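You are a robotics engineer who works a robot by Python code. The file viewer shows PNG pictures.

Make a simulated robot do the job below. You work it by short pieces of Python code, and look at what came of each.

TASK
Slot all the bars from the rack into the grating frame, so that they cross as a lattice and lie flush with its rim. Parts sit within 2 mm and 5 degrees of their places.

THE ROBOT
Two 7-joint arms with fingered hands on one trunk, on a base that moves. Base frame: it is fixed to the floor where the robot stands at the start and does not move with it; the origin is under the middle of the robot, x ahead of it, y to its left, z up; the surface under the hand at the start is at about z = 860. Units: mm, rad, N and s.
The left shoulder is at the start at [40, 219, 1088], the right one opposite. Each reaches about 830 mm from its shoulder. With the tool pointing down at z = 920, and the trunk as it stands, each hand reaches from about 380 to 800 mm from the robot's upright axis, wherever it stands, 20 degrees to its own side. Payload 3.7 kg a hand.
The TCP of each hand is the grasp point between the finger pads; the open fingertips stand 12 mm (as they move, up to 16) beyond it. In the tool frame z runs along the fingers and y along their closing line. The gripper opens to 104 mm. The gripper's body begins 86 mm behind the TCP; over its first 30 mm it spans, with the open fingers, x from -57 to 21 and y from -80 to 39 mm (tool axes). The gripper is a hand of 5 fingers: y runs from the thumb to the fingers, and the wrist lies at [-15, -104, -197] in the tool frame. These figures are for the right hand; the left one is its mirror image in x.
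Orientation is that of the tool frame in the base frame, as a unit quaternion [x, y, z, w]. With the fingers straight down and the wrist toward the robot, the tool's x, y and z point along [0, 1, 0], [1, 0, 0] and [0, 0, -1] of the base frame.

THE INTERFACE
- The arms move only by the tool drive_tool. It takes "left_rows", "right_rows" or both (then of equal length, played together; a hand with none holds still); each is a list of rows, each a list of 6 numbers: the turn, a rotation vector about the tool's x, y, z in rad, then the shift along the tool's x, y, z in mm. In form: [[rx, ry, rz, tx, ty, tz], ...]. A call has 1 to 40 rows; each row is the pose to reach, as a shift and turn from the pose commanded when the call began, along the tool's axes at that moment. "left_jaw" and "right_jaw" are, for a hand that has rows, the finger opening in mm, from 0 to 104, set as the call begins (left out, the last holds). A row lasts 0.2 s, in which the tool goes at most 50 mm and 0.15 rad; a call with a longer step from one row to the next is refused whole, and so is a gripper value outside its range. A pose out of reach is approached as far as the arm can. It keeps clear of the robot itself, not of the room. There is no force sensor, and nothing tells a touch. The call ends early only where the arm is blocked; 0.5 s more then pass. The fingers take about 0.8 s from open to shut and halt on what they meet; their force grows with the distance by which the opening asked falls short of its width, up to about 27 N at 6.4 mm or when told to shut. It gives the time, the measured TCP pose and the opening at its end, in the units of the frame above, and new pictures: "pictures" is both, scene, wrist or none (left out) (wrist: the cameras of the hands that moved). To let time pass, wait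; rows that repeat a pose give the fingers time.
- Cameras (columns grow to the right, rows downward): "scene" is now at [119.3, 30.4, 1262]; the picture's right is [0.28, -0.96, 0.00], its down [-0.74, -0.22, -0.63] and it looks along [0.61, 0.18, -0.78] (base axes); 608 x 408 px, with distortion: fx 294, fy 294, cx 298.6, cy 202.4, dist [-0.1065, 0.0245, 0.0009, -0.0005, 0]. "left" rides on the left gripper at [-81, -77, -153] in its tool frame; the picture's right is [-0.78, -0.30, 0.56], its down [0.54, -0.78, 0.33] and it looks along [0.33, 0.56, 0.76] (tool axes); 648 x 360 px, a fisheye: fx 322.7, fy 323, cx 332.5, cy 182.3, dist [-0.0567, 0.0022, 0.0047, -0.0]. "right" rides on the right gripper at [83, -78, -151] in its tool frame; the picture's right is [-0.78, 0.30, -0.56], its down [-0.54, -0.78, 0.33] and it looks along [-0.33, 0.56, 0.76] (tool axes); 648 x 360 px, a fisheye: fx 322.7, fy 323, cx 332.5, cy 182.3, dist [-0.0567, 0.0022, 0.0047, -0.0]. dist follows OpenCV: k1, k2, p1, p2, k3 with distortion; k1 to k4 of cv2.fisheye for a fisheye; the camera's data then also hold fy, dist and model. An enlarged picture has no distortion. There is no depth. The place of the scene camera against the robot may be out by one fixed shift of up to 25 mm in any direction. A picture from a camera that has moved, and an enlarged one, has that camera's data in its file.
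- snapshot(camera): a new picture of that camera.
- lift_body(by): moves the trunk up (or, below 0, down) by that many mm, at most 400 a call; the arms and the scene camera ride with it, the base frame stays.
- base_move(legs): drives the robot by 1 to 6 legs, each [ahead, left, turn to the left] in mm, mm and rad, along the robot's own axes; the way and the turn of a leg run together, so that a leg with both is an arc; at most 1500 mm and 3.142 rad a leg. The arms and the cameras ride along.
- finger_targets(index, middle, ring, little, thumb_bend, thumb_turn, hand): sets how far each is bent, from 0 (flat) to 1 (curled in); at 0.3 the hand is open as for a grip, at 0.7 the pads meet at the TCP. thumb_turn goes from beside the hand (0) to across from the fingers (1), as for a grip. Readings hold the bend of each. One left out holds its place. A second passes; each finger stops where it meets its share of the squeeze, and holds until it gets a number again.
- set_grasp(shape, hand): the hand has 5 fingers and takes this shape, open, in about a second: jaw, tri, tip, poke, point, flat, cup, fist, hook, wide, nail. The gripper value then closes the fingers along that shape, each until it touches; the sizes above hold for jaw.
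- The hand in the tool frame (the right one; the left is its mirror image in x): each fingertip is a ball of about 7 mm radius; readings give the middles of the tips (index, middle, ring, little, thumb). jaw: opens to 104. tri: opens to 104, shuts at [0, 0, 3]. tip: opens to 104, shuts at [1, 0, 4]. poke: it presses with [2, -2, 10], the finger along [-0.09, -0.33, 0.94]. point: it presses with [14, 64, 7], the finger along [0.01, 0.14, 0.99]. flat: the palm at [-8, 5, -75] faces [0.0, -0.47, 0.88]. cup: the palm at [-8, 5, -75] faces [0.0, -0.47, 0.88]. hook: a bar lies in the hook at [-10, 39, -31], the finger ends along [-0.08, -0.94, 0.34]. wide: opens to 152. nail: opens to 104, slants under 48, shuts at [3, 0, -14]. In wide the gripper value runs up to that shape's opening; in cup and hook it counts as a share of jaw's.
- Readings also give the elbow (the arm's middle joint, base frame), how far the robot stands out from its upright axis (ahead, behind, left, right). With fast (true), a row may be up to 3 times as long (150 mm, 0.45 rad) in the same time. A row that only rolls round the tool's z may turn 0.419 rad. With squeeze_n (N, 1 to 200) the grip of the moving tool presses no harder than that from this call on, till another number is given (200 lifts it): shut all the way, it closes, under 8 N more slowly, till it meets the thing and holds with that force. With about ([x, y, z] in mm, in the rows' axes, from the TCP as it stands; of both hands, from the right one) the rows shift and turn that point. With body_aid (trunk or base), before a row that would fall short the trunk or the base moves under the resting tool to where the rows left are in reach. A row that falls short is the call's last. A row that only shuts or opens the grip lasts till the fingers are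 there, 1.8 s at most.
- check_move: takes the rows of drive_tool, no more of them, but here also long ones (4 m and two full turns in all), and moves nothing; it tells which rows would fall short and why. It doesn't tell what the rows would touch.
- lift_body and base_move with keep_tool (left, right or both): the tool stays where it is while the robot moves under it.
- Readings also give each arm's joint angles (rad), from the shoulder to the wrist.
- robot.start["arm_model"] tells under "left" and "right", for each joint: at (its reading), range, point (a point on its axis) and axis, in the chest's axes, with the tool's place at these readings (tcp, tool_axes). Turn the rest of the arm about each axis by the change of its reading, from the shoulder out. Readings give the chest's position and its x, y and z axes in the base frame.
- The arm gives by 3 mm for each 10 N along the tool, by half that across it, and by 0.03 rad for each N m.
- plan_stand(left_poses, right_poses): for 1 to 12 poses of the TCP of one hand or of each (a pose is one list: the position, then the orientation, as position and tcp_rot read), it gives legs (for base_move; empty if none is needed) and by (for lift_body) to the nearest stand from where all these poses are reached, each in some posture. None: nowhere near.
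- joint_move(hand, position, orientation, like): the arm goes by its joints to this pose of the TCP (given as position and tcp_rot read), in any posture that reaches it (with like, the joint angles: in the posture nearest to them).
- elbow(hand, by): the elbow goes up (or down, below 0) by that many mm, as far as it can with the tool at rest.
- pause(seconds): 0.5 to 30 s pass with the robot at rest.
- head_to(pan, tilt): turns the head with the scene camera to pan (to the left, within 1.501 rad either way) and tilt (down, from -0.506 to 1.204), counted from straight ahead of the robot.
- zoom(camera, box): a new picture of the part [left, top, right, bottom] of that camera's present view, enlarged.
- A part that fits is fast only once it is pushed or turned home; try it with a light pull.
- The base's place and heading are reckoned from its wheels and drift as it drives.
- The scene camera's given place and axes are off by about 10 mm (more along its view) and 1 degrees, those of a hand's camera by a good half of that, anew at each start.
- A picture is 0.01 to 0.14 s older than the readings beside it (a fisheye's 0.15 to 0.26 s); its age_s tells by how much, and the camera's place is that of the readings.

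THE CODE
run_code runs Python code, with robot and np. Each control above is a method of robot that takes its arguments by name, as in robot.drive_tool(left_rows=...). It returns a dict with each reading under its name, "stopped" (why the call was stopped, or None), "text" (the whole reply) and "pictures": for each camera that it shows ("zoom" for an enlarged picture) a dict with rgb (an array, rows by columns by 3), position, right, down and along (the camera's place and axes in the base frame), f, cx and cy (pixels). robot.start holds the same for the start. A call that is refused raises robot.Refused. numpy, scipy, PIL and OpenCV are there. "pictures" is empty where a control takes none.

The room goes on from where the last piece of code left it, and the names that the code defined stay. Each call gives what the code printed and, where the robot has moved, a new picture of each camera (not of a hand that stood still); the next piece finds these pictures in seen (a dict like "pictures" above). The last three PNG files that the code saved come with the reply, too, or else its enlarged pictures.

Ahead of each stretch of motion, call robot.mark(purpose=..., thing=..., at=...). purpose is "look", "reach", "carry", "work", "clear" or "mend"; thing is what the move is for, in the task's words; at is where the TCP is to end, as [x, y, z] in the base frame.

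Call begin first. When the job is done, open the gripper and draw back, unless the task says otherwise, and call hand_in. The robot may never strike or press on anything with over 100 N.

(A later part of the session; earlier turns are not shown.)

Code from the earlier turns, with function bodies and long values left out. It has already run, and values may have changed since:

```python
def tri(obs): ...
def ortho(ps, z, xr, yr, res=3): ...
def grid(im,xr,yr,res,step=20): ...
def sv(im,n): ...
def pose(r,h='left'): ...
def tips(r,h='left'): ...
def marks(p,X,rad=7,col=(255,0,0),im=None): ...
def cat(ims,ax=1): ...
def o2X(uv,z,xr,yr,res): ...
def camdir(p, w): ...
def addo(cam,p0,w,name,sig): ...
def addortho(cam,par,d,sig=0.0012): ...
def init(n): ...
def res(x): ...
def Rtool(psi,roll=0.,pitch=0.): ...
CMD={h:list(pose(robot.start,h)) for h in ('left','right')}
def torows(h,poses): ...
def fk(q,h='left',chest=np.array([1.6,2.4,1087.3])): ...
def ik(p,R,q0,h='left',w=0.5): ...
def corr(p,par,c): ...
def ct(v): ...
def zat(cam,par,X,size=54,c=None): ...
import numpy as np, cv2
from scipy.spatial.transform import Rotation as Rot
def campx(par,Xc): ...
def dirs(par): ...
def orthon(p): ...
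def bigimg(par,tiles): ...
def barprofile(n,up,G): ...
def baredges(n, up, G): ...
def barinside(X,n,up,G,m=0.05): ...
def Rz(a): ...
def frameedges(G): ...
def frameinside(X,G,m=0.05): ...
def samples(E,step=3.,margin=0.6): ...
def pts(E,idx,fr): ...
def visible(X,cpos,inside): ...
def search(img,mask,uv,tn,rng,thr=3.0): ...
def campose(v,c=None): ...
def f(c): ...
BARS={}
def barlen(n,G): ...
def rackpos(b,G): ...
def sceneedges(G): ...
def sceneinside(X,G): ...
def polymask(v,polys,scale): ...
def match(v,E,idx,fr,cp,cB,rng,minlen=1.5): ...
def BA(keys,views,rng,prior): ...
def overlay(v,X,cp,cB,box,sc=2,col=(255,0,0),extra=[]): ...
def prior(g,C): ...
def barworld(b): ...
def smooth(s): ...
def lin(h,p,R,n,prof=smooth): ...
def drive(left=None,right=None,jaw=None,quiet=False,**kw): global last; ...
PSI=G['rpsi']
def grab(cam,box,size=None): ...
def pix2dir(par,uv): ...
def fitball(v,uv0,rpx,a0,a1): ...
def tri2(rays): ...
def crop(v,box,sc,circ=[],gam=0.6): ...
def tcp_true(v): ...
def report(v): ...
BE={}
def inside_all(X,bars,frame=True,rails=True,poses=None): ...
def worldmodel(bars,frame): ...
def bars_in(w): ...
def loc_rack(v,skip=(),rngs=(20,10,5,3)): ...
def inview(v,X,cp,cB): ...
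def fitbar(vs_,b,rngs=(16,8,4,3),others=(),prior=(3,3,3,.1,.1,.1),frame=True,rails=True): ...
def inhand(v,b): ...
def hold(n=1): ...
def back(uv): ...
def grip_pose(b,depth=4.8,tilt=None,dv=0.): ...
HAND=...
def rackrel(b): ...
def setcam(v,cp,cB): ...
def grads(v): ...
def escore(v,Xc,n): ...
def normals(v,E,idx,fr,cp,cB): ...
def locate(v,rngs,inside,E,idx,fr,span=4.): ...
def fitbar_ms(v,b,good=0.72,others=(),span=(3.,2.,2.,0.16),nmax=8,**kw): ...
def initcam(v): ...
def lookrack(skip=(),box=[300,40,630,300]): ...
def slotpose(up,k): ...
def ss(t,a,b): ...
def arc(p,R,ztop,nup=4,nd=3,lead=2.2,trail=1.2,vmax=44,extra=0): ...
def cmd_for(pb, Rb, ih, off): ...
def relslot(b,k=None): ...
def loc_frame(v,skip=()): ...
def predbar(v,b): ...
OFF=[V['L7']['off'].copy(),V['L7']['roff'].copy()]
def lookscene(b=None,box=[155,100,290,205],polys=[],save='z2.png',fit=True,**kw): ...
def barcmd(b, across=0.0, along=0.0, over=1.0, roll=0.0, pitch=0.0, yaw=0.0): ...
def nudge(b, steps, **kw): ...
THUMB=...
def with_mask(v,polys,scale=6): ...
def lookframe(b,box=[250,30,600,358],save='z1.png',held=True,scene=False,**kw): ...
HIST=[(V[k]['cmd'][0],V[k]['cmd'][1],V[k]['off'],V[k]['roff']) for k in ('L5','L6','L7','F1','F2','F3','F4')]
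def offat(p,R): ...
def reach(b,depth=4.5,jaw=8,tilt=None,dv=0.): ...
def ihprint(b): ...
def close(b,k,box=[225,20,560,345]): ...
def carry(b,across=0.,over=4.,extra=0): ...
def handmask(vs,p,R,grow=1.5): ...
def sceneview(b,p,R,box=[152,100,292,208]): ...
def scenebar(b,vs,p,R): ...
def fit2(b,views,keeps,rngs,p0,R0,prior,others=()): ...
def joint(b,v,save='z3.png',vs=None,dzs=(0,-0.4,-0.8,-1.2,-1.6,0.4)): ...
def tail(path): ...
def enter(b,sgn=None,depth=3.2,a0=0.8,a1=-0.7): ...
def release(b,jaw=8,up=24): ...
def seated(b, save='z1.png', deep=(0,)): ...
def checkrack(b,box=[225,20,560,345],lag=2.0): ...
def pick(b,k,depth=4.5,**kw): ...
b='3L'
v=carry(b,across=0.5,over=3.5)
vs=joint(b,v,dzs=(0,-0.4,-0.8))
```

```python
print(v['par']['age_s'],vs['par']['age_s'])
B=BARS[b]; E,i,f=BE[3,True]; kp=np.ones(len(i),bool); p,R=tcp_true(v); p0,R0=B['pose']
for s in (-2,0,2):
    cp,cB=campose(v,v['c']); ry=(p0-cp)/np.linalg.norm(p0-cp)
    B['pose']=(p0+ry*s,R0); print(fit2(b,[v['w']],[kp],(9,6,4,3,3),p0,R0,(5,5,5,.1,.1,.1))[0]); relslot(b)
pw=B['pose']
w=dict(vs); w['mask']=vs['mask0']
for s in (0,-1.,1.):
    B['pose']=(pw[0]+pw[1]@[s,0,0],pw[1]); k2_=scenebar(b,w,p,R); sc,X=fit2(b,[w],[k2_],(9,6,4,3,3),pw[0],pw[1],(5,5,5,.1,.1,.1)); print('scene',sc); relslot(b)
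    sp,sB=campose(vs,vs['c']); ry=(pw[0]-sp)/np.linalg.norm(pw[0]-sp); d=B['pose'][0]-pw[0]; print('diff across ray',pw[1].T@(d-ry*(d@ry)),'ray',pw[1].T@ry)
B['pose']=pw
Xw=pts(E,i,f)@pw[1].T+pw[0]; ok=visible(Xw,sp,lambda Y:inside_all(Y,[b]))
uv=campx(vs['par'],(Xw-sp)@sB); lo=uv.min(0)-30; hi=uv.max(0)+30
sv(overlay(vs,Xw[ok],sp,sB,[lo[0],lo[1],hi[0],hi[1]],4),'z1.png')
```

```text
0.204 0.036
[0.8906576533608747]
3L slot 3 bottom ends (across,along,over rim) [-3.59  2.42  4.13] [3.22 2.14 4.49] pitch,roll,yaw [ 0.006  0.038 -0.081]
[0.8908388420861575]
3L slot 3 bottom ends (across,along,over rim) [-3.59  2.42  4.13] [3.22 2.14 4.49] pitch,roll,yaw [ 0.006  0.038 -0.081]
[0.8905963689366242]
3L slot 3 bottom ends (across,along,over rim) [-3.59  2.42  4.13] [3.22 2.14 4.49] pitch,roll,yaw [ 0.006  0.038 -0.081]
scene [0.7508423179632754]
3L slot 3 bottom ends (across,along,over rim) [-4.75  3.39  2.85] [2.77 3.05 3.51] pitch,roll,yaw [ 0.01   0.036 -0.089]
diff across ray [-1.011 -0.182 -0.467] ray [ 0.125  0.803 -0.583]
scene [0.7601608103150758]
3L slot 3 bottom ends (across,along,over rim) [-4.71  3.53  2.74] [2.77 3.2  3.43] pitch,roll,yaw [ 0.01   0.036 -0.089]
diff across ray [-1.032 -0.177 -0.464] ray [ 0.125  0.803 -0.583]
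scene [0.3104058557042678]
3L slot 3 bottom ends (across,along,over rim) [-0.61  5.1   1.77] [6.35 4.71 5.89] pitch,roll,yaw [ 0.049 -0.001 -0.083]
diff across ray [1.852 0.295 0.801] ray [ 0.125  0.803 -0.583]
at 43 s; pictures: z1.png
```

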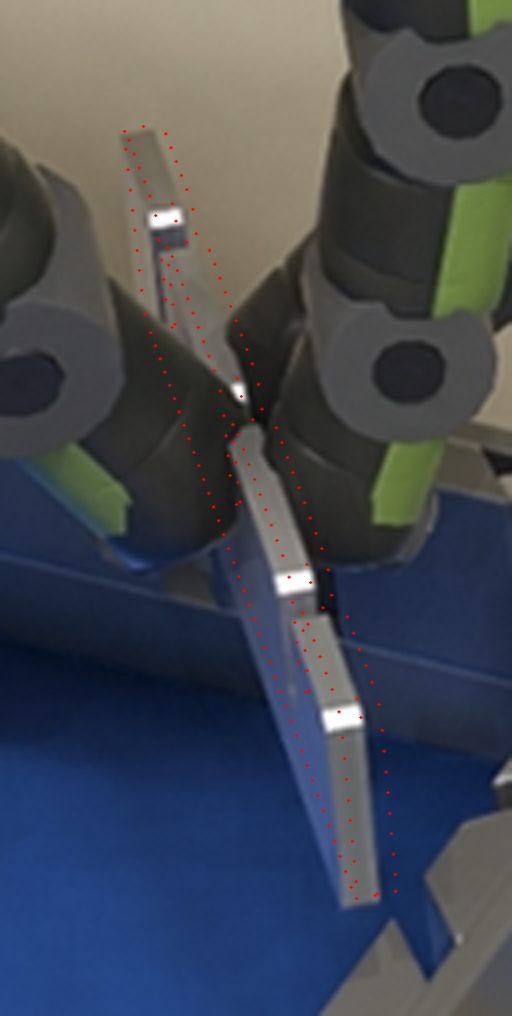

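```python
B['pose']=pw; B['ih']=inhand(v,b)
last=robot.pause(seconds=0.5); print(last['t'],last['left_fingertips'],last['chest position'])
v=lookframe(b,save=None); vs=joint(b,v,dzs=(0,))
```

```text
43.4 [[-8.1, 4.3, 4.6], [7.9, 5.7, 3.7], [24.5, -3.7, -66.1], [36.8, -5.6, -71.3], [1.0, -7.2, 2.1]] [2.0, 0.2, 1097.0]
loc (611, 0.93, 0.44, 1) true [550.494 268.115 918.519] true-cmd [-1.745  2.73  -0.23 ] rot [ 0.001  0.    -0.001] read-cmd [-0.639  0.515  0.45 ]
bar ((93, 85, 0.23, 0.9), 0)
3L slot 3 bottom ends (across,along,over rim) [-5.16  2.03  3.6 ] [2.47 1.68 4.11] pitch,roll,yaw [ 0.008  0.041 -0.091]
in hand [ 0.974 -0.918 -1.416] [ 0.002  0.149 -0.092]
scene loc (1258, 0.95, 0.27, 1) joint [0.86 0.74] lag 0 [(-1, 0, 1.6), (1, 0, 1.6), (0, 0, 1.6)]
in hand [ 0.77 -1.16 -2.03] pitch,roll,yaw [ 0.     0.149 -0.093]
3L slot 3 bottom ends (across,along,over rim) [-5.54  1.81  4.23] [2.23 1.45 4.65] pitch,roll,yaw [ 0.007  0.041 -0.092]
at 43 s; pictures: scene, z3.png
```

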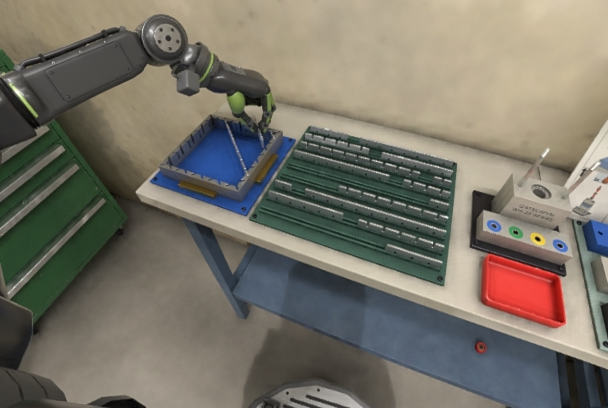

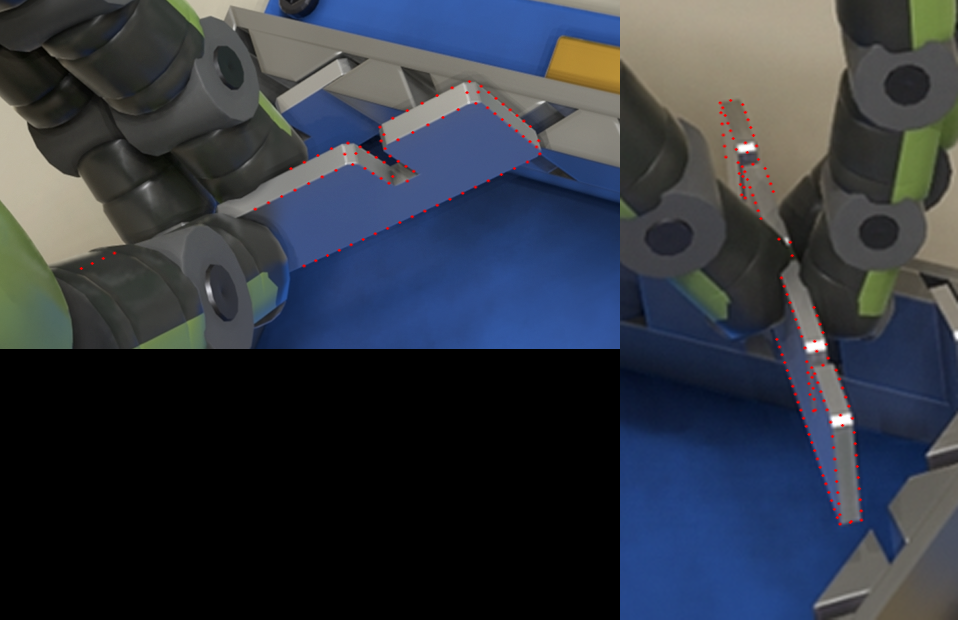

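```python
def enter(b,sgn=None,depth=3.4,a0=0.8,a1=-0.7):
    B=BARS[b]; sgn=(1 if B['k']>0 else -1) if sgn is None else sgn
    p,R=barcmd(b,sgn*a0,0,2.2); n=2 if Rot.from_matrix(R@CMD['left'][1].T).magnitude()>0.035 else 1
    pl=[(a0,0.6),(a0*0.7,-0.4),(0.5*(a0+a1),-1.1),(a1,-1.7),(a1*0.7,-2.5),(-0.15,-depth+0.1),(-0.1,-depth),(-0.1,-depth)]
    return drive(lin('left',p,R,n)+[barcmd(b,sgn*a,0,o) for a,o in pl])
r=enter(b); v=lookframe(b,save=None,span=(1.5,1,1,0.08)); vs=joint(b,v,dzs=(0,))
```

```text
t 45.8 cmd [551.759 263.85  910.991] read-cmd [-0.359  0.25   0.909] rot [ 0.    -0.003  0.   ] gap 0.0 tips [[-7.6, 2.1, 2.3], [8.9, 3.3, 2.7], [1.5, -3.8, 2.5]] chest [1.9, 0.3, 1097.0]
loc (558, 0.94, 0.43, 1) true [550.239 266.439 910.858] true-cmd [-1.521  2.589 -0.133] rot [-0.    -0.004  0.001] read-cmd [-0.359  0.25   0.909]
bar ((78, 77, 0.23, 0.99), 0)
3L slot 3 bottom ends (across,along,over rim) [ 0.77  2.25 -7.26] [-1.94  1.85  0.42] pitch,roll,yaw [ 0.093 -0.076  0.029]
in hand [ 1.083 -3.369 -2.105] [ 0.089  0.071 -0.073]
scene loc (1076, 0.94, 0.25, 1) joint [0.86 0.62] lag 0 [(0, 0, 1.48), (-1, 0, 1.48), (1, 0, 1.47)]
in hand [ 0.79 -3.75 -2.9 ] pitch,roll,yaw [ 0.083  0.064 -0.077]
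3L slot 3 bottom ends (across,along,over rim) [ 0.27  1.78 -6.31] [-2.07  1.44  0.94] pitch,roll,yaw [ 0.087 -0.084  0.024]
at 46 s; pictures: scene, left, z3.png
```

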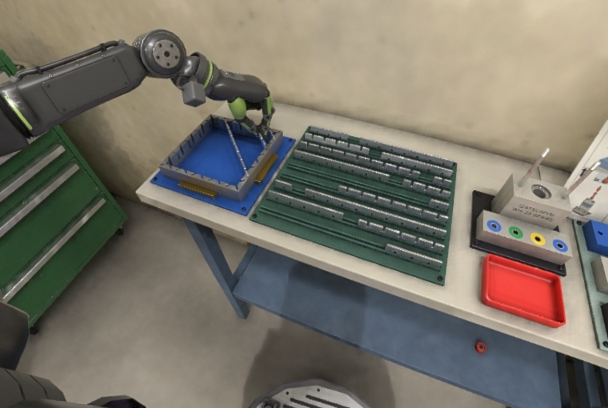

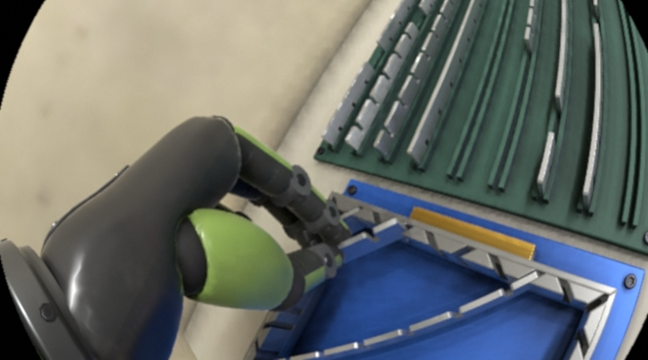

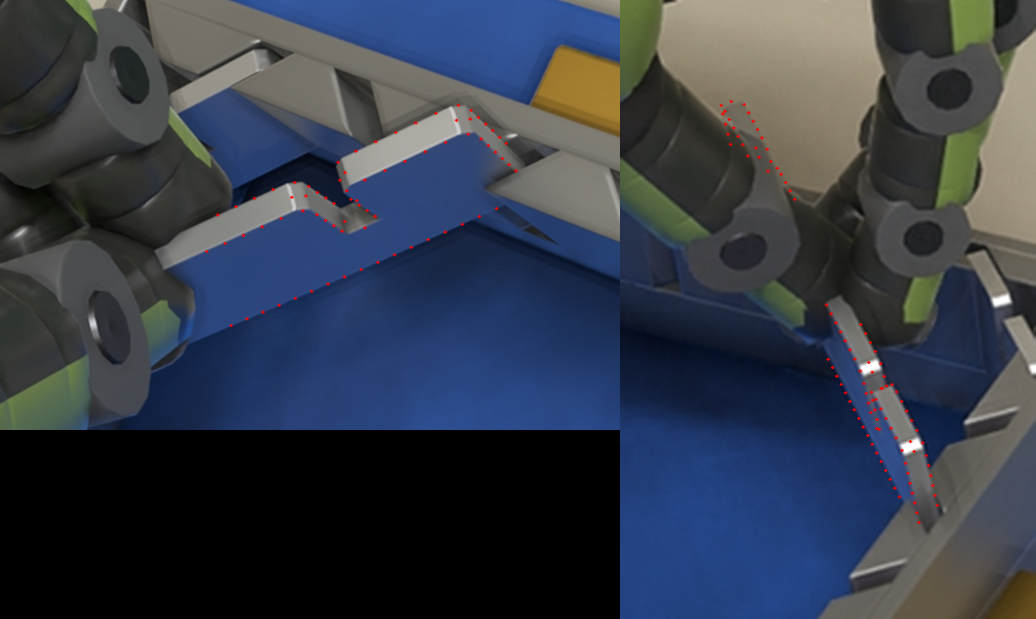

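```python
print(last['left_bend'],last['left_fingertips'])
sp,sB=campose(vs,vs['c']); uv=campx(vs['par'],(tcp_true(v)[0]-sp)@sB).astype(int)
sv(cat([crop(v,[1650,1150,2350,1850],1.3),crop(vs,[uv[0]-110,uv[1]-110,uv[0]+110,uv[1]+120],4)]),'z1.png')
```

```text
[0.71, 0.71, 1.0, 1.0, 0.72, 1.0] [[-7.6, 2.1, 2.3], [8.9, 3.3, 2.7], [24.5, -3.7, -66.1], [36.8, -5.6, -71.3], [1.5, -3.8, 2.5]]
at 46 s; pictures: z1.png
```

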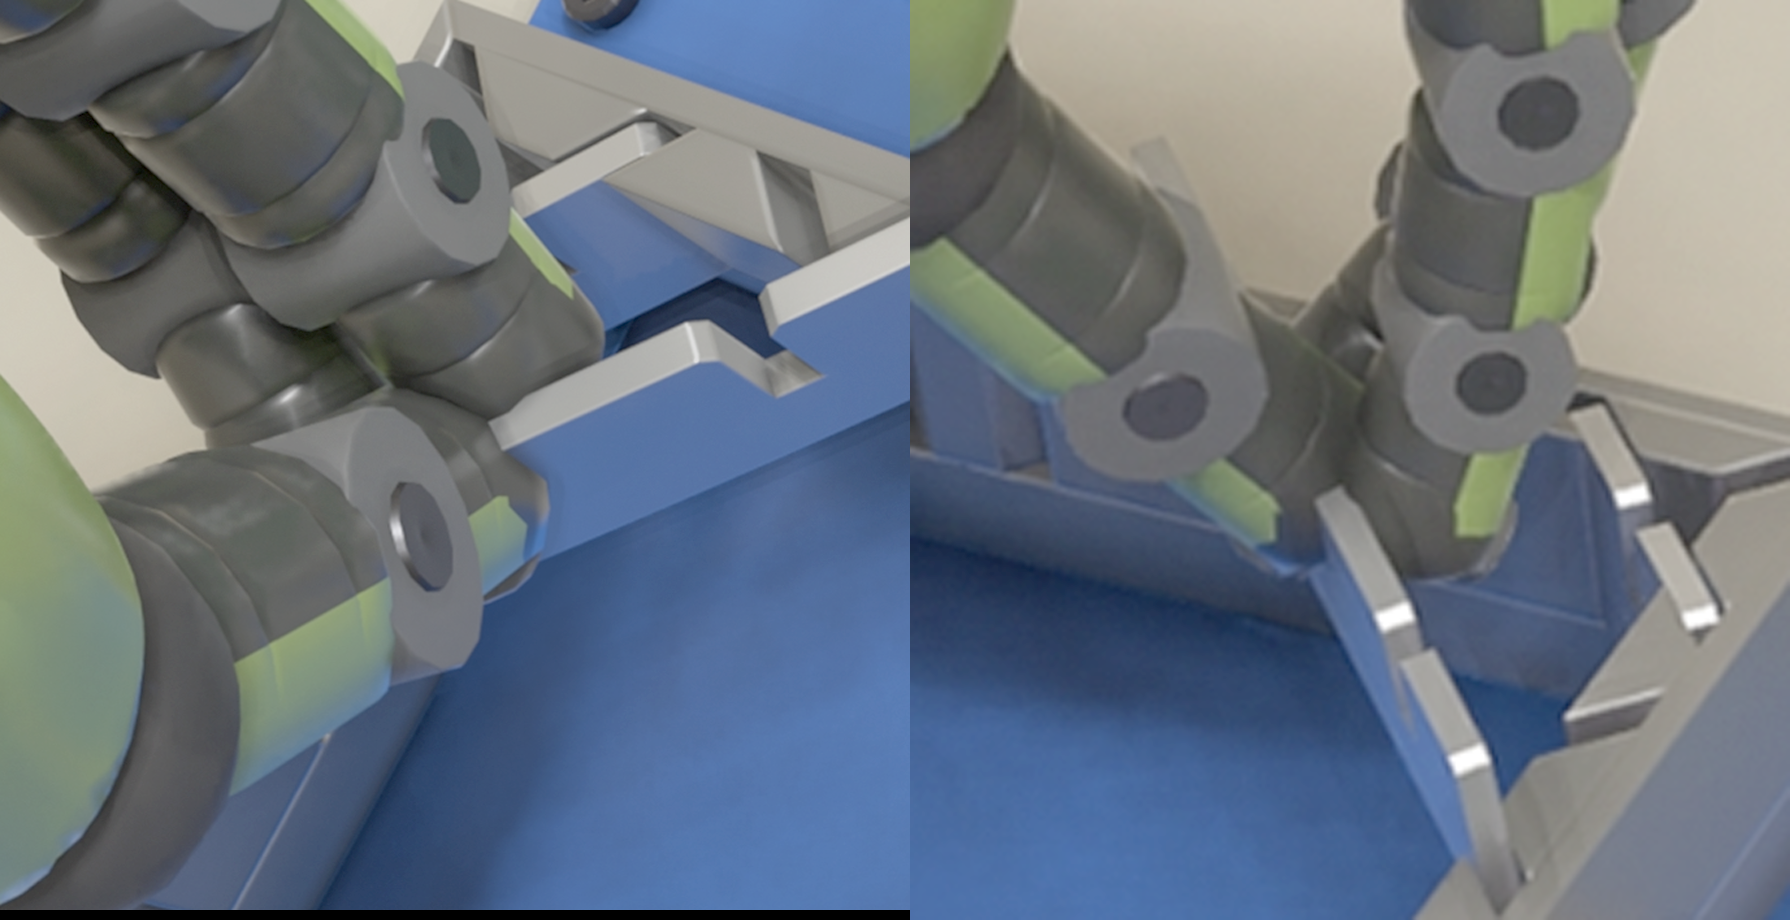

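```python
robot.mark(purpose='mend',thing='top-notched bar, far end still on the rim',at=list(map(float,CMD['left'][0])))
p,R=barcmd(b,0.0,0.3,-1.2,pitch=0.055)
pth=lin('left',p,R,3); pth[0]=(pth[0][0]+[0,0,0.8],pth[0][1])
r=drive(pth+[pth[-1]]*2)
v=lookframe(b,save=None,span=(2,1.5,1.5,0.08)); vs=joint(b,v,dzs=(0,))
```

```text
t 46.9 cmd [552.572 261.535 912.265] read-cmd [-1.272  0.265 -0.465] rot [0.002 0.001 0.001] gap 0.0 tips [[-7.6, 2.1, 2.3], [8.8, 3.0, 3.2], [1.5, -3.8, 2.5]] chest [2.3, 1.0, 1102.2]
loc (554, 0.92, 0.37, 1) true [550.85  263.762 911.827] true-cmd [-1.722  2.226 -0.438] rot [-0.006  0.002  0.001] read-cmd [-1.272  0.265 -0.465]
bar ((78, 77, 0.4, 0.95), 0)
3L slot 3 bottom ends (across,along,over rim) [ 0.71  0.44 -4.47] [ 1.96  0.34 -0.75] pitch,roll,yaw [ 0.043 -0.102 -0.017]
in hand [ 1.598 -4.614 -1.8  ] [ 0.075 -0.036 -0.096]
scene loc (1225, 0.94, 0.25, 1) joint [0.8  0.66] lag 0 [(1, 0, 1.46), (0, 0, 1.44), (-1, 0, 1.44)]
in hand [ 1.05 -5.37 -3.55] pitch,roll,yaw [ 0.087 -0.043 -0.093]
3L slot 3 bottom ends (across,along,over rim) [ 0.17  0.14 -3.2 ] [1.1  0.   1.46] pitch,roll,yaw [ 0.055 -0.108 -0.014]
at 47 s; pictures: scene, left, z3.png
```

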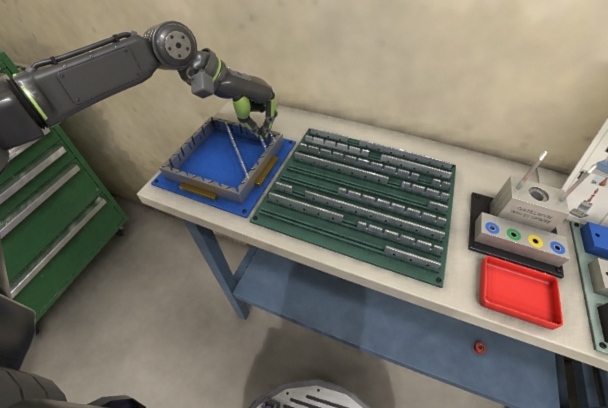

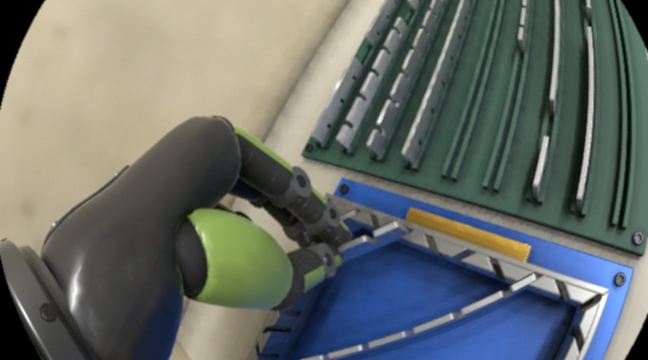

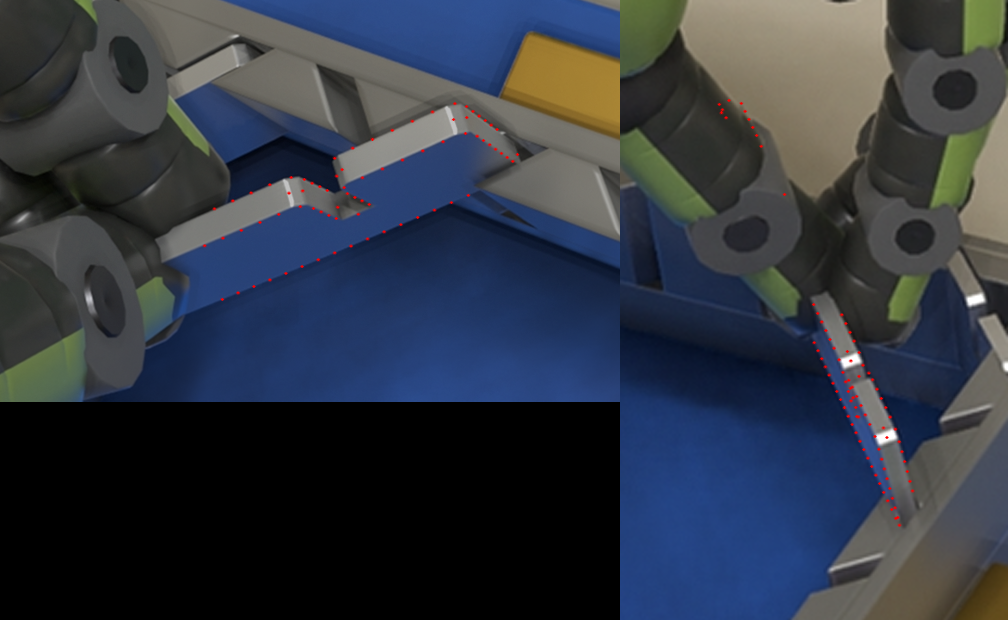

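```python
pl=[(0.5,-1.6,0.04,-0.008,-0.108),(0.0,-2.4,0.025,0.004,-0.108),(-0.4,-3.2,0.012,0.008,-0.108),(-0.3,-4.4,0,0.002,-0.10),(-0.2,-4.8,0,0.0,-0.10)]
r=drive([barcmd(b,a,0.0,o,roll=ro,pitch=pi,yaw=ya) for a,o,pi,ya,ro in pl])
v=lookframe(b,save=None,span=(2,1.5,1.5,0.08)); vs=joint(b,v,dzs=(0,-0.6))
```

```text
t 48.4 cmd [552.843 262.625 908.38 ] read-cmd [-0.643  1.275  0.42 ] rot [ 0.001  0.001 -0.001] gap 0.0 tips [[-7.6, 2.1, 2.0], [8.8, 3.0, 3.2], [1.5, -3.8, 2.5]] chest [2.2, 1.1, 1102.2]
loc (542, 0.92, 0.37, 1) true [551.077 265.19  907.748] true-cmd [-1.766  2.565 -0.632] rot [-0.001  0.004 -0.001] read-cmd [-0.643  1.275  0.42 ]
bar ((77, 76, 0.45, 0.96), 0)
3L slot 3 bottom ends (across,along,over rim) [ 0.89  0.37 -6.18] [ 0.79  0.36 -7.21] pitch,roll,yaw [-0.012 -0.135  0.002]
in hand [ 1.577 -4.807 -1.747] [ 0.071 -0.083 -0.091]
scene loc (1214, 0.95, 0.26, 1) joint [0.84 0.7 ] lag 0 [(1, 0, 1.53), (0, 0, 1.52), (-1, 0, 1.51), (1, -0.6, 1.44)]
in hand [ 1.5  -4.9  -2.06] pitch,roll,yaw [ 0.07 -0.08 -0.09]
3L slot 3 bottom ends (across,along,over rim) [ 0.73  0.29 -5.82] [ 0.61  0.28 -6.96] pitch,roll,yaw [-0.013 -0.132  0.002]
at 48 s; pictures: scene, left, z3.png
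```

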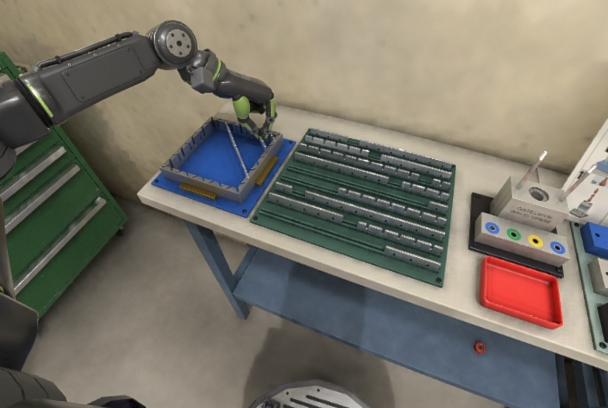

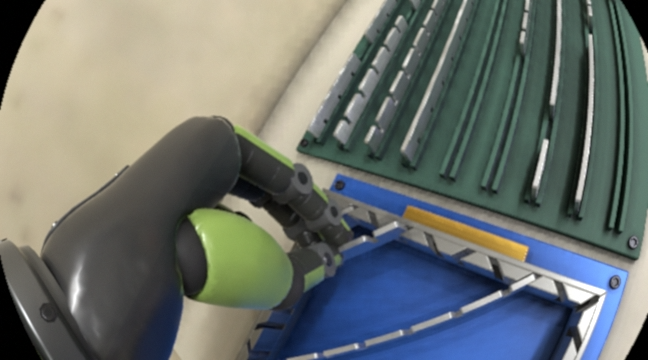

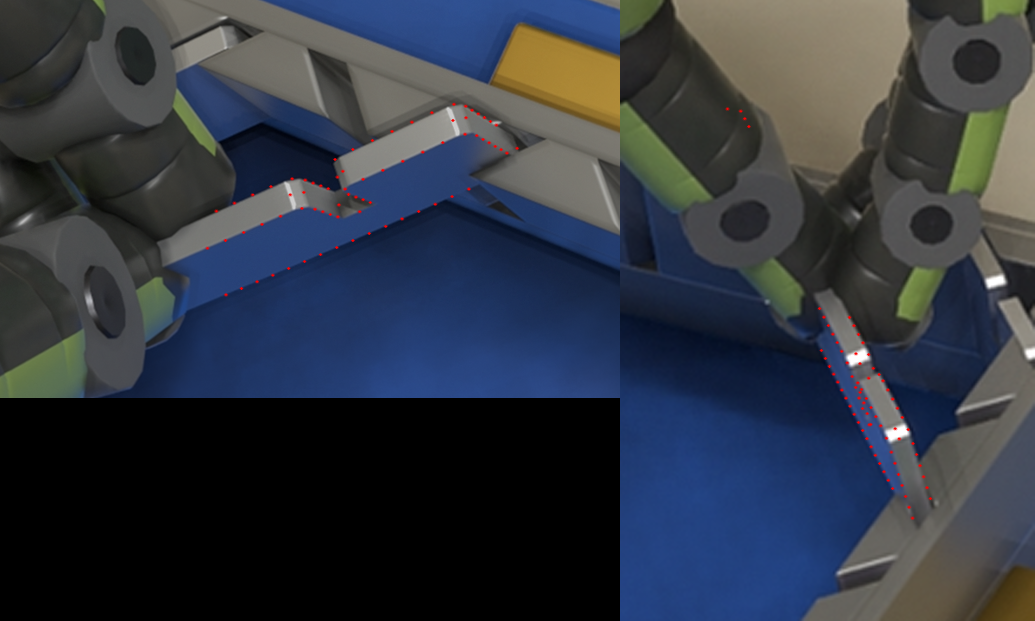

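```python
r=drive(nudge(b,[(0.6,0,-2,0.006),(1.1,0,-5.5,0.012),(1.3,0,-8.5,0.012)]))
r=drive(nudge(b,[(-1.2,0,0),(-3.2,0,0),(-4.3,0,0),(-4.3,0,0)]),jaw=10)
BARS[b]['where']='frame'; OFFk=[o.copy() for o in OFF]
v,vs=seated(b,deep=(0,2,4,6))
sv(crop(v,[1650,1150,2450,1850],1.0),'z2.png')
```

```text
t 49.3 cmd [553.657 261.611 899.88 ] read-cmd [0.143 1.589 2.52 ] rot [-0.002  0.004  0.001] gap 0.0 tips [[-7.3, 1.5, 1.6], [8.8, 3.0, 3.2], [-0.2, -4.1, 1.9]] chest [1.9, 0.2, 1102.7]
t 51.2 cmd [550.964 264.964 899.88 ] read-cmd [-0.564 -0.164 -0.38 ] rot [-0.007  0.004 -0.003] gap 10.5 tips [[-8.5, 12.1, 4.4], [9.3, 11.8, 4.1], [0.3, -12.5, 2.8]] chest [1.2, -0.6, 1102.8]
loc (536, 0.9, 0.36, 1) scene loc (1151, 0.93, 0.26, 1) fit [0.88 0.85] [62, 68] [(0, 1.74), (2, 1.66), (4, 1.59), (6, 0.61)]
3L slot 3 bottom ends (across,along,over rim) [  0.04  -0.11 -19.79] [ -0.14  -0.11 -19.67] pitch,roll,yaw [ 0.002 -0.002  0.002]
at 51 s; pictures: scene, left, z1.png, z2.png
```

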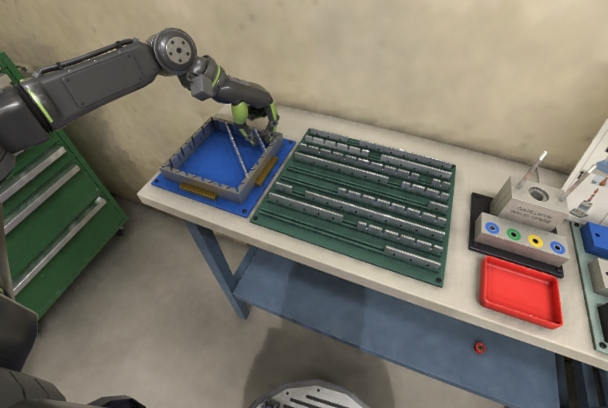

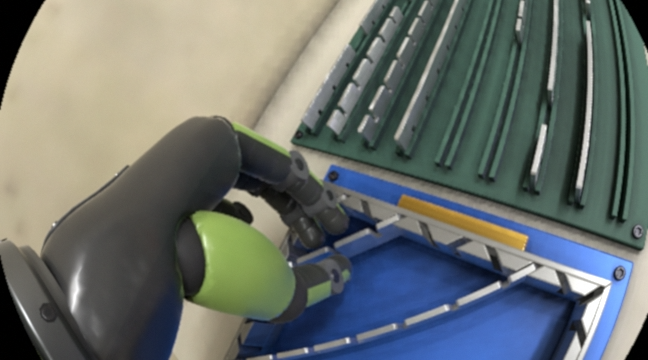

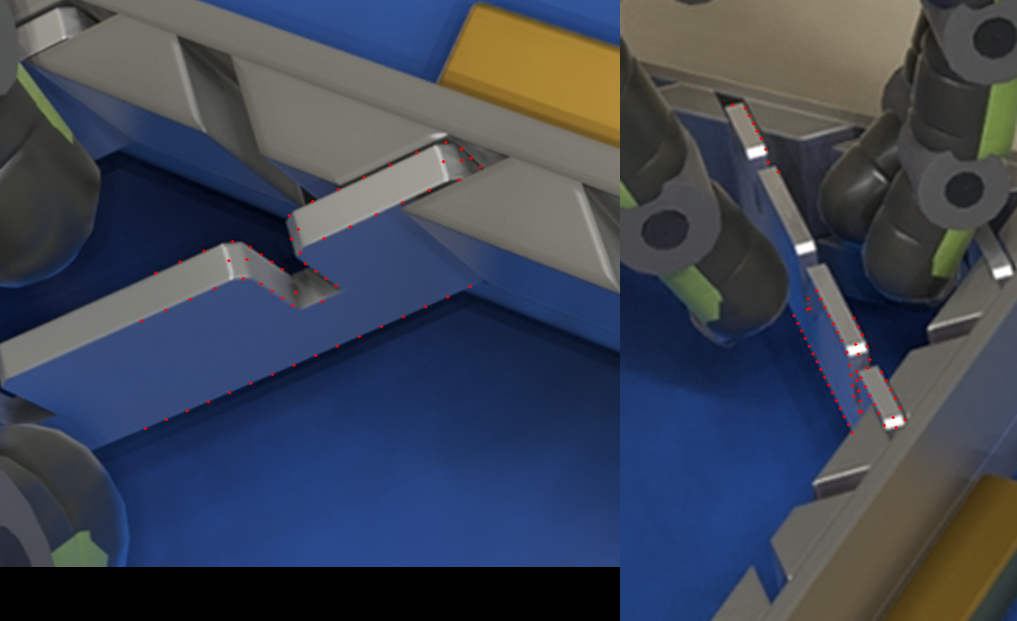

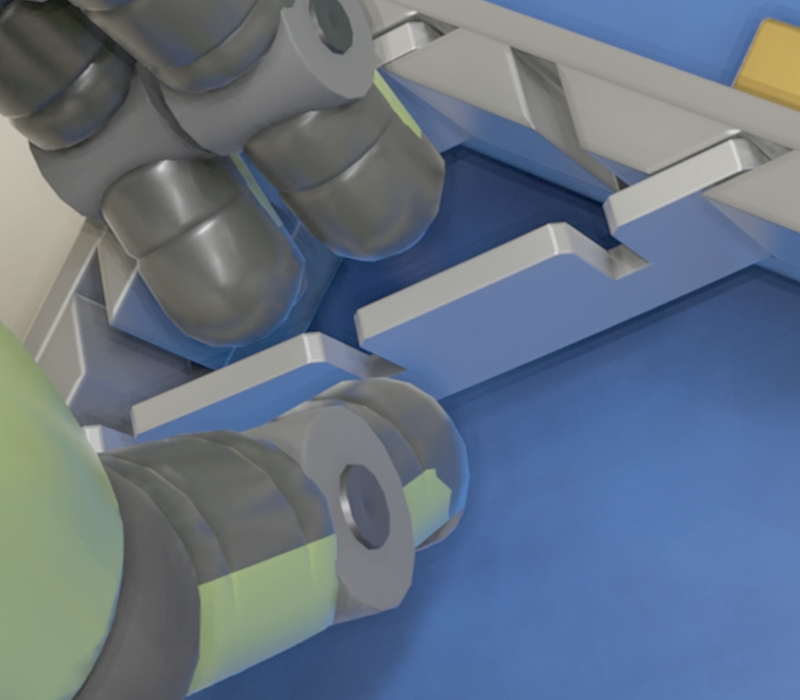

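```python
def reach(b,depth=4.5,jaw=8,tilt=None,dv=0.,lead=0):
    tg,Rg=grip_pose(b,depth,tilt,dv); off=offat(tg,Rg); OFF[:]=off; BARS[b]['tg']=(tg,Rg)
    p=tg-off[0]+Rz(PSI)@[0.5,0,0]; R=Rot.from_rotvec(-off[1]).as_matrix()@Rg
    path=arc(p,R,max(CMD['left'][0][2],924),nup=3,nd=5,lead=lead,trail=2.8)
    c=robot.check_move(left_rows=torows('left',path))['text']
    assert c.startswith('every row'),c
    robot.mark(purpose='reach',thing=('top' if BARS[b]['up'] else 'bottom')+'-notched bar in the rack',at=list(map(float,p)))
    r=drive(path,jaw=jaw)
    return checkrack(b)
def close(b,k,sq=10,box=[225,20,560,345]):
    B=BARS[b]; B['k']=k; r=drive(hold(1),jaw=0,squeeze_n=sq)
    v=grab('left',box,110); v['mask0']=v['mask']; polymask(v,[HAND],6); initcam(v)
    print('loc',loc_rack(v,[b]),end=' '); report(v)
    if v['q']>0.6: OFF[0]=v['off'].copy(); OFF[1]=v['roff'].copy(); HIST[-1]=(v['cmd'][0],v['cmd'][1],v['off'],v['roff'])
    w=with_mask(v,[THUMB]); print('bar',fitbar_ms(w,b,others=[o for o in bars_in('rack') if o!=b and BARS[o]['row'] in (B['row'],B['row']-1)]),end=' '); rackrel(b)
    B['ih']=inhand(v,b); ihprint(b); B['where']='hand'
    cp,cB=campose(v,v['c']); sv(overlay(v,w['XB'],cp,cB,[1750,1100,2450,1750],0.8),'z2.png'); return v
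def pick(b,k,depth=4.5,sq=10,tol=(1.3,2.0,1.5),**kw):
    v=reach(b,depth=depth,**kw); e=v['err']-[0.6,0,0]
    assert v['q']>0.6,'not located'
    if np.any(np.abs(e)>tol):
        print('correcting',e); drive(lin('left',CMD['left'][0]-Rz(PSI)@e,CMD['left'][1],2))
    v=close(b,k,sq); B=BARS[b]; B['dv']=kw.get('dv',0.)
    assert B['q']>0.5 and abs(B['ih'][0][2]+1)<3.5,'check grip'
    return v
def carry(b,across=0.,over=4.,extra=0):
    B=BARS[b]; ps,Rs=slotpose(B['up'],B['k']); OFF[:]=offat(ps,Rs@B['ih'][1].T)
    p,R=barcmd(b,across,0,over)
    path=tail(arc(p,R,p[2]+12,nup=5,nd=3,lead=2.8,trail=0.6,extra=extra)); path+=[path[-1]]*2
    c=robot.check_move(left_rows=torows('left',path))['text']; assert c.startswith('every row'),c
    robot.mark(purpose='carry',thing=('top' if B['up'] else 'bottom')+'-notched bar to its slot in the frame',at=list(map(float,p)))
    r=drive(path); return lookframe(b,save=None)
THUMB=[(0,190),(190,108),(232,110),(240,170),(232,215),(262,228),(290,250),(312,247),(321,245),(328,243),(337,243),(344,246),(349,253),(351,261),(349.5,271),(342,276),(341,284),(330,292),(305,318),(285,332),(230,325),(190,312),(190,360),(0,360)]
b='7L'; v=pick(b,2,dv=12.7,lead=1.9,tol=(1.3,1.4,1.5))
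v=carry(b,across=0.5,over=4); vs=joint(b,v,dzs=(0,))
```

```text
t 54.8 cmd [593.093 129.759 885.069] read-cmd [-0.393 -0.659  0.131] rot [ 0.001  0.002 -0.003] gap 7.1 tips [[-8.7, 11.5, 3.4], [8.2, 10.9, 4.4], [0.1, -10.7, 3.0]] chest [2.1, -0.7, 1098.6]
loc (352, 0.92, 0.33, 1) true [592.655 130.374 885.305] true-cmd [-0.438  0.615  0.236] rot [-0.001  0.003 -0.002] read-cmd [-0.393 -0.659  0.131]
grip error (across,along,up) [ 1.19 -1.03 -1.75]
correcting [ 0.589 -1.026 -1.753]
t 55.6 cmd [592.619 130.843 886.822] read-cmd [ 0.481 -0.343  1.478] rot [ 0.001  0.002 -0.003] gap 7.1 tips [[-8.7, 11.5, 3.4], [8.2, 10.9, 4.4], [0.1, -10.7, 3.0]] chest [2.1, -0.6, 1098.6]
t 56.5 cmd [592.619 130.843 886.822] read-cmd [ 0.281 -0.243  1.078] rot [-0.     0.003 -0.001] gap 0.0 tips [[-8.7, 6.7, 4.3], [9.5, 6.7, 4.4], [-0.5, -6.2, 3.2]] chest [2.1, -0.7, 1098.6]
loc (294, 0.95, 0.35, 1) true [592.198 132.414 887.651] true-cmd [-0.421  1.571  0.829] rot [-0.001  0.002 -0.002] read-cmd [ 0.281 -0.243  1.078]
bar ((128, 124, 0.36, 0.93), 0) bar vs its rack place [-0.477  0.029 -0.014] [ 0.    -0.023  0.001]
in hand [-13.63  -0.81   1.43] pitch,roll,yaw [-0.001  0.055  0.003]
t 60.5 cmd [546.029 293.506 922.474] read-cmd [0.371 0.994 0.626] rot [ 0.001 -0.001 -0.   ] gap 0.0 tips [[-9.0, 6.8, 3.7], [7.4, 6.3, 4.0], [-0.5, -6.2, 3.2]] chest [1.2, -0.1, 1102.3]
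loc (787, 0.91, 0.33, 1) true [545.386 296.414 921.593] true-cmd [-0.643  2.908 -0.881] rot [-0.002  0.001  0.002] read-cmd [0.371 0.994 0.626]
bar ((173, 164, 0.31, 0.9), 0)
7L slot 2 bottom ends (across,along,over rim) [-0.29  1.22  2.76] [2.1  1.15 6.23] pitch,roll,yaw [ 0.026  0.023 -0.017]
in hand [-13.764   0.042   1.078] [ 0.022  0.077 -0.017]
scene loc (1282, 0.93, 0.26, 1) joint [0.85 0.67] lag 0 [(0, 0, 1.53)]
in hand [-13.74   0.14   1.13] pitch,roll,yaw [ 0.025  0.079 -0.017]
7L slot 2 bottom ends (across,along,over rim) [-0.18  1.31  2.51] [2.1  1.24 6.4 ] pitch,roll,yaw [ 0.029  0.025 -0.017]
at 61 s; pictures: scene, left, z2.png, z3.png
```

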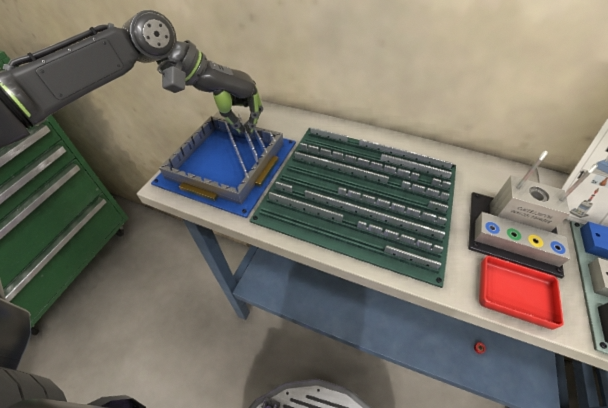

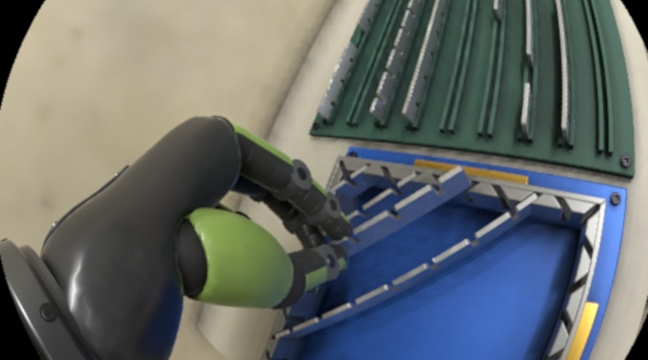

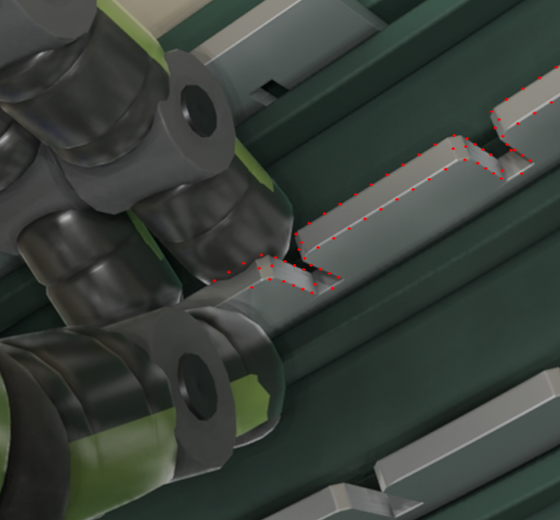

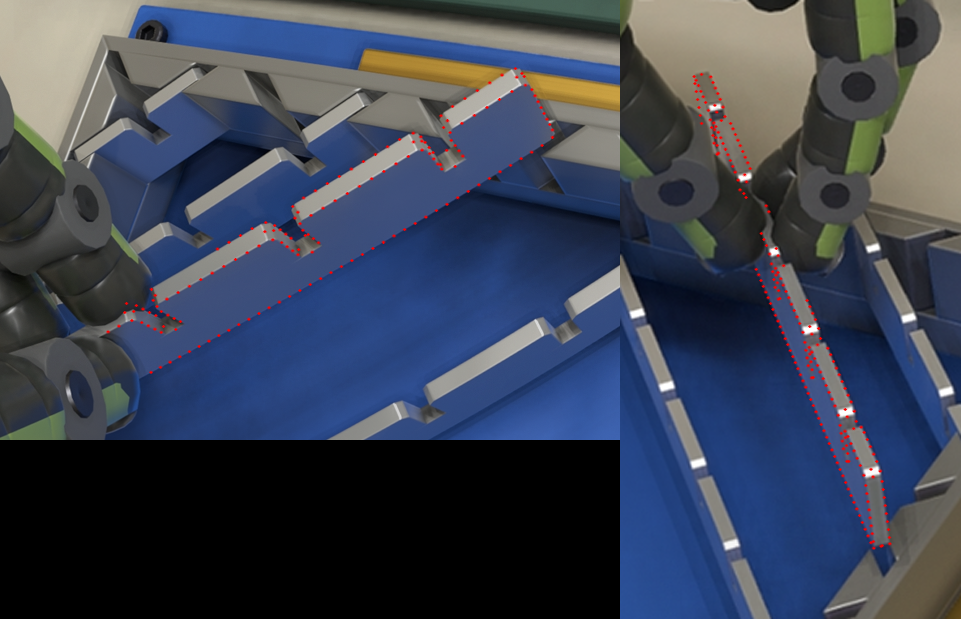

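```python
r=enter(b); v=lookframe(b,save=None,span=(1.5,1,1,0.08)); vs=joint(b,v,dzs=(0,))
```

```text
t 62.6 cmd [544.378 294.484 914.229] read-cmd [ 0.422 -0.084  1.171] rot [0.002 0.005 0.001] gap 0.0 tips [[-9.0, 6.8, 3.7], [7.4, 6.3, 4.0], [-0.5, -6.2, 3.2]] chest [1.1, 0.1, 1102.3]
loc (752, 0.87, 0.37, 1) true [543.721 296.018 914.178] true-cmd [-0.657  1.534 -0.052] rot [-0.     0.005  0.003] read-cmd [ 0.422 -0.084  1.171]
bar ((182, 175, 0.29, 0.92), 0)
7L slot 2 bottom ends (across,along,over rim) [-0.1  -1.31 -0.33] [ 0.48 -1.36 -3.98] pitch,roll,yaw [-0.027  0.031 -0.005]
in hand [-13.672   0.004   0.745] [ 0.001  0.106 -0.02 ]
scene loc (1212, 0.94, 0.25, 1) joint [0.88 0.78] lag 0 [(0, 0, 1.65)]
in hand [-13.69  -0.04   0.63] pitch,roll,yaw [ 0.003  0.105 -0.019]
7L slot 2 bottom ends (across,along,over rim) [-0.05 -1.27 -0.4 ] [ 0.35 -1.32 -3.7 ] pitch,roll,yaw [-0.024  0.03  -0.003]
at 63 s; pictures: scene, left, z3.png
```

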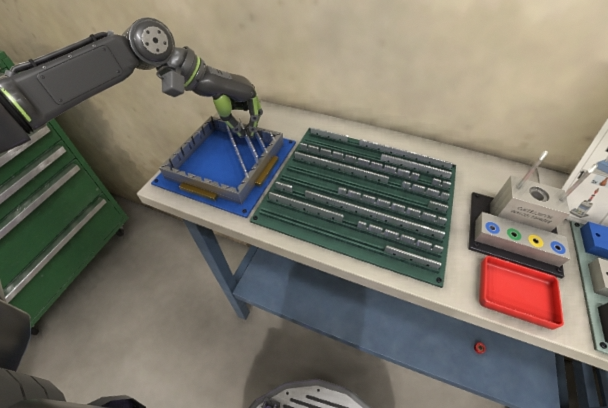

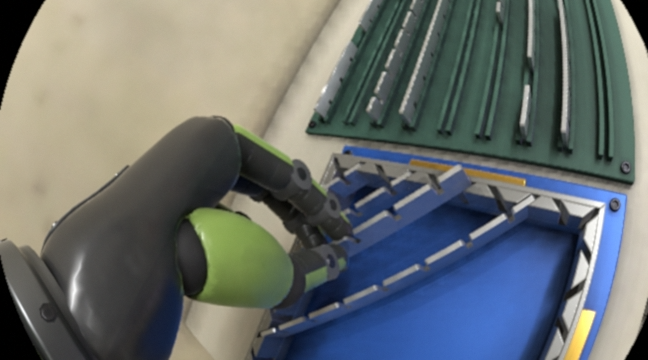

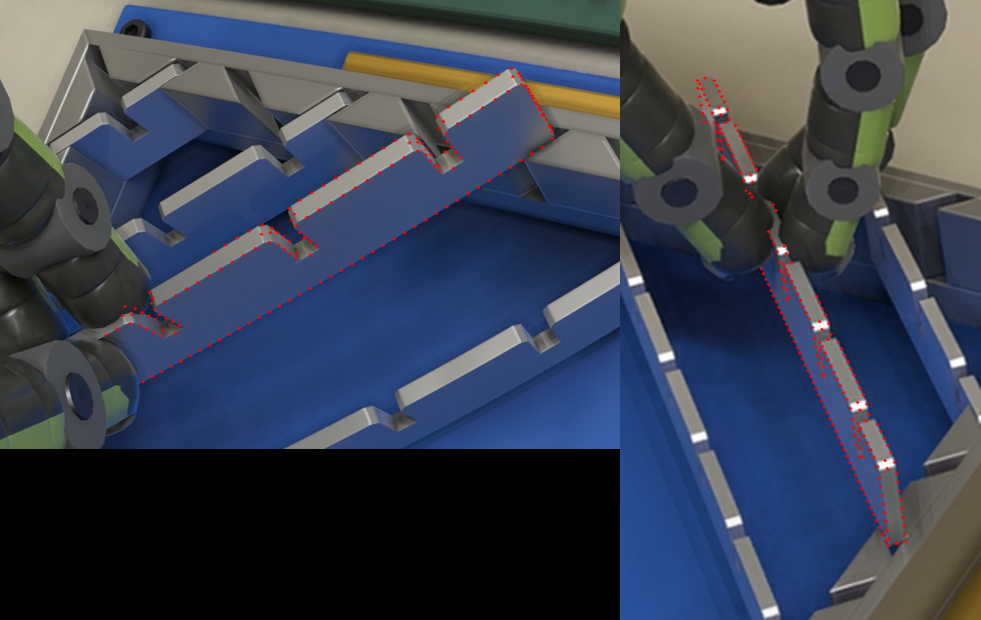

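```python
r=drive(nudge(b,[(-0.3,1.0,0.2,0.008),(-0.5,1.4,-0.8,0.016),(-0.3,1.3,-2.5,0.02),(-0.2,1.2,-3.5,0.02),(-0.2,1.2,-3.6,0.02)]))
v=lookframe(b,save='z3.png',span=(1.5,1,1,0.08))
```

```text
t 63.8 cmd [545.188 295.391 910.629] read-cmd [0.212 0.309 0.071] rot [-0.006  0.003 -0.   ] gap 0.0 tips [[-8.0, 6.9, 4.1], [9.1, 6.2, 3.3], [-1.0, -5.3, 3.2]] chest [1.1, -0.0, 1102.3]
loc (745, 0.91, 0.36, 1) true [544.741 297.288 910.243] true-cmd [-0.448  1.898 -0.387] rot [-0.009  0.001  0.001] read-cmd [0.212 0.309 0.071]
bar ((182, 175, 0.3, 0.9), 0)
7L slot 2 bottom ends (across,along,over rim) [ 0.47 -0.24 -0.89] [  0.35  -0.55 -10.07] pitch,roll,yaw [-0.068  0.006  0.001]
in hand [-13.537   0.18   -0.066] [-0.058  0.091 -0.011]
at 64 s; pictures: scene, left, z3.png
```

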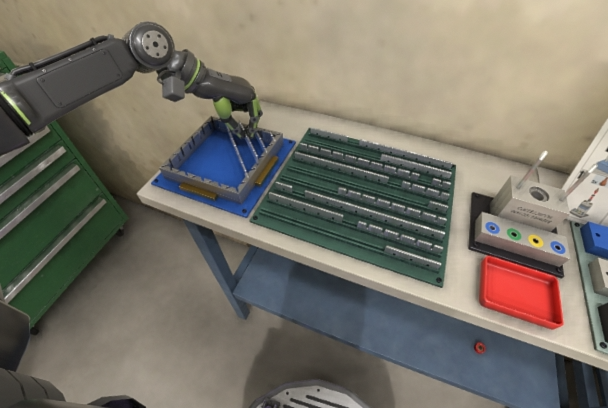

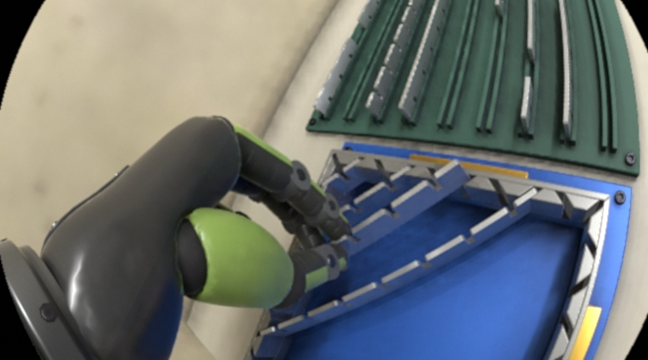

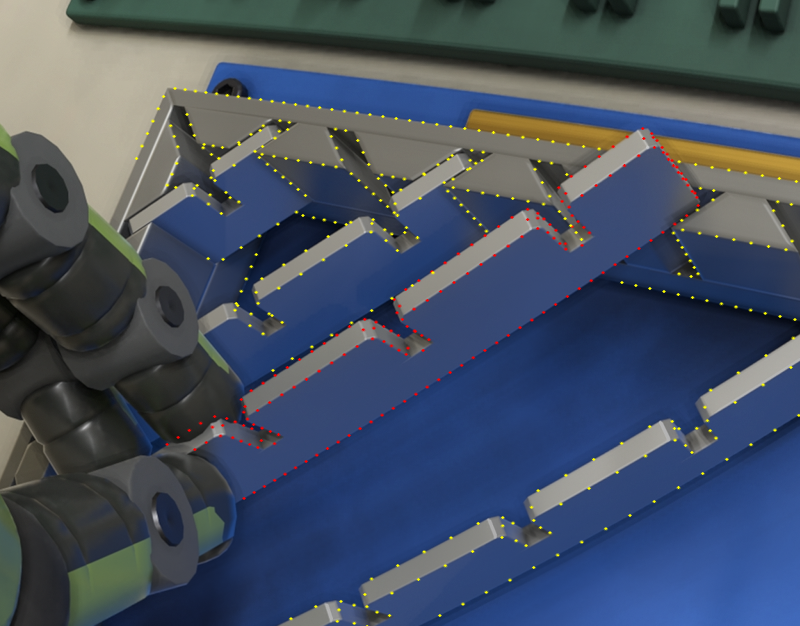

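```python
r=drive(nudge(b,[(-0.9,0.3,0.3,0.0,0,-0.004),(-1.3,0.3,0.3,0.02,0,-0.008),(-1.2,0.1,0.0,0.045,0,-0.006),(-0.9,-0.2,-0.6,0.06,0,-0.002),(-0.8,-0.3,-0.8,0.062),(-0.8,-0.3,-0.8,0.062)]))
v=lookframe(b,save='z3.png',span=(1.5,1,1,0.08))
```

```text
t 66.3 cmd [544.454 295.827 909.829] read-cmd [-0.954 -0.727 -0.229] rot [-0.003  0.    -0.004] gap 0.0 tips [[-8.0, 6.9, 4.1], [9.1, 6.2, 3.3], [0.0, -6.0, 3.2]] chest [3.2, -0.2, 1101.9]
loc (743, 0.91, 0.31, 1) true [543.59  297.426 911.442] true-cmd [-0.863  1.599  1.613] rot [-0.008 -0.003 -0.001] read-cmd [-0.954 -0.727 -0.229]
bar ((165, 159, 0.25, 0.93), 0)
7L slot 2 bottom ends (across,along,over rim) [  0.49   2.9  -14.24] [-0.05  2.05  0.9 ] pitch,roll,yaw [ 0.112 -0.027  0.003]
in hand [-13.51    0.048   1.518] [ 0.056  0.059 -0.012]
at 66 s; pictures: scene, left, z3.png
```

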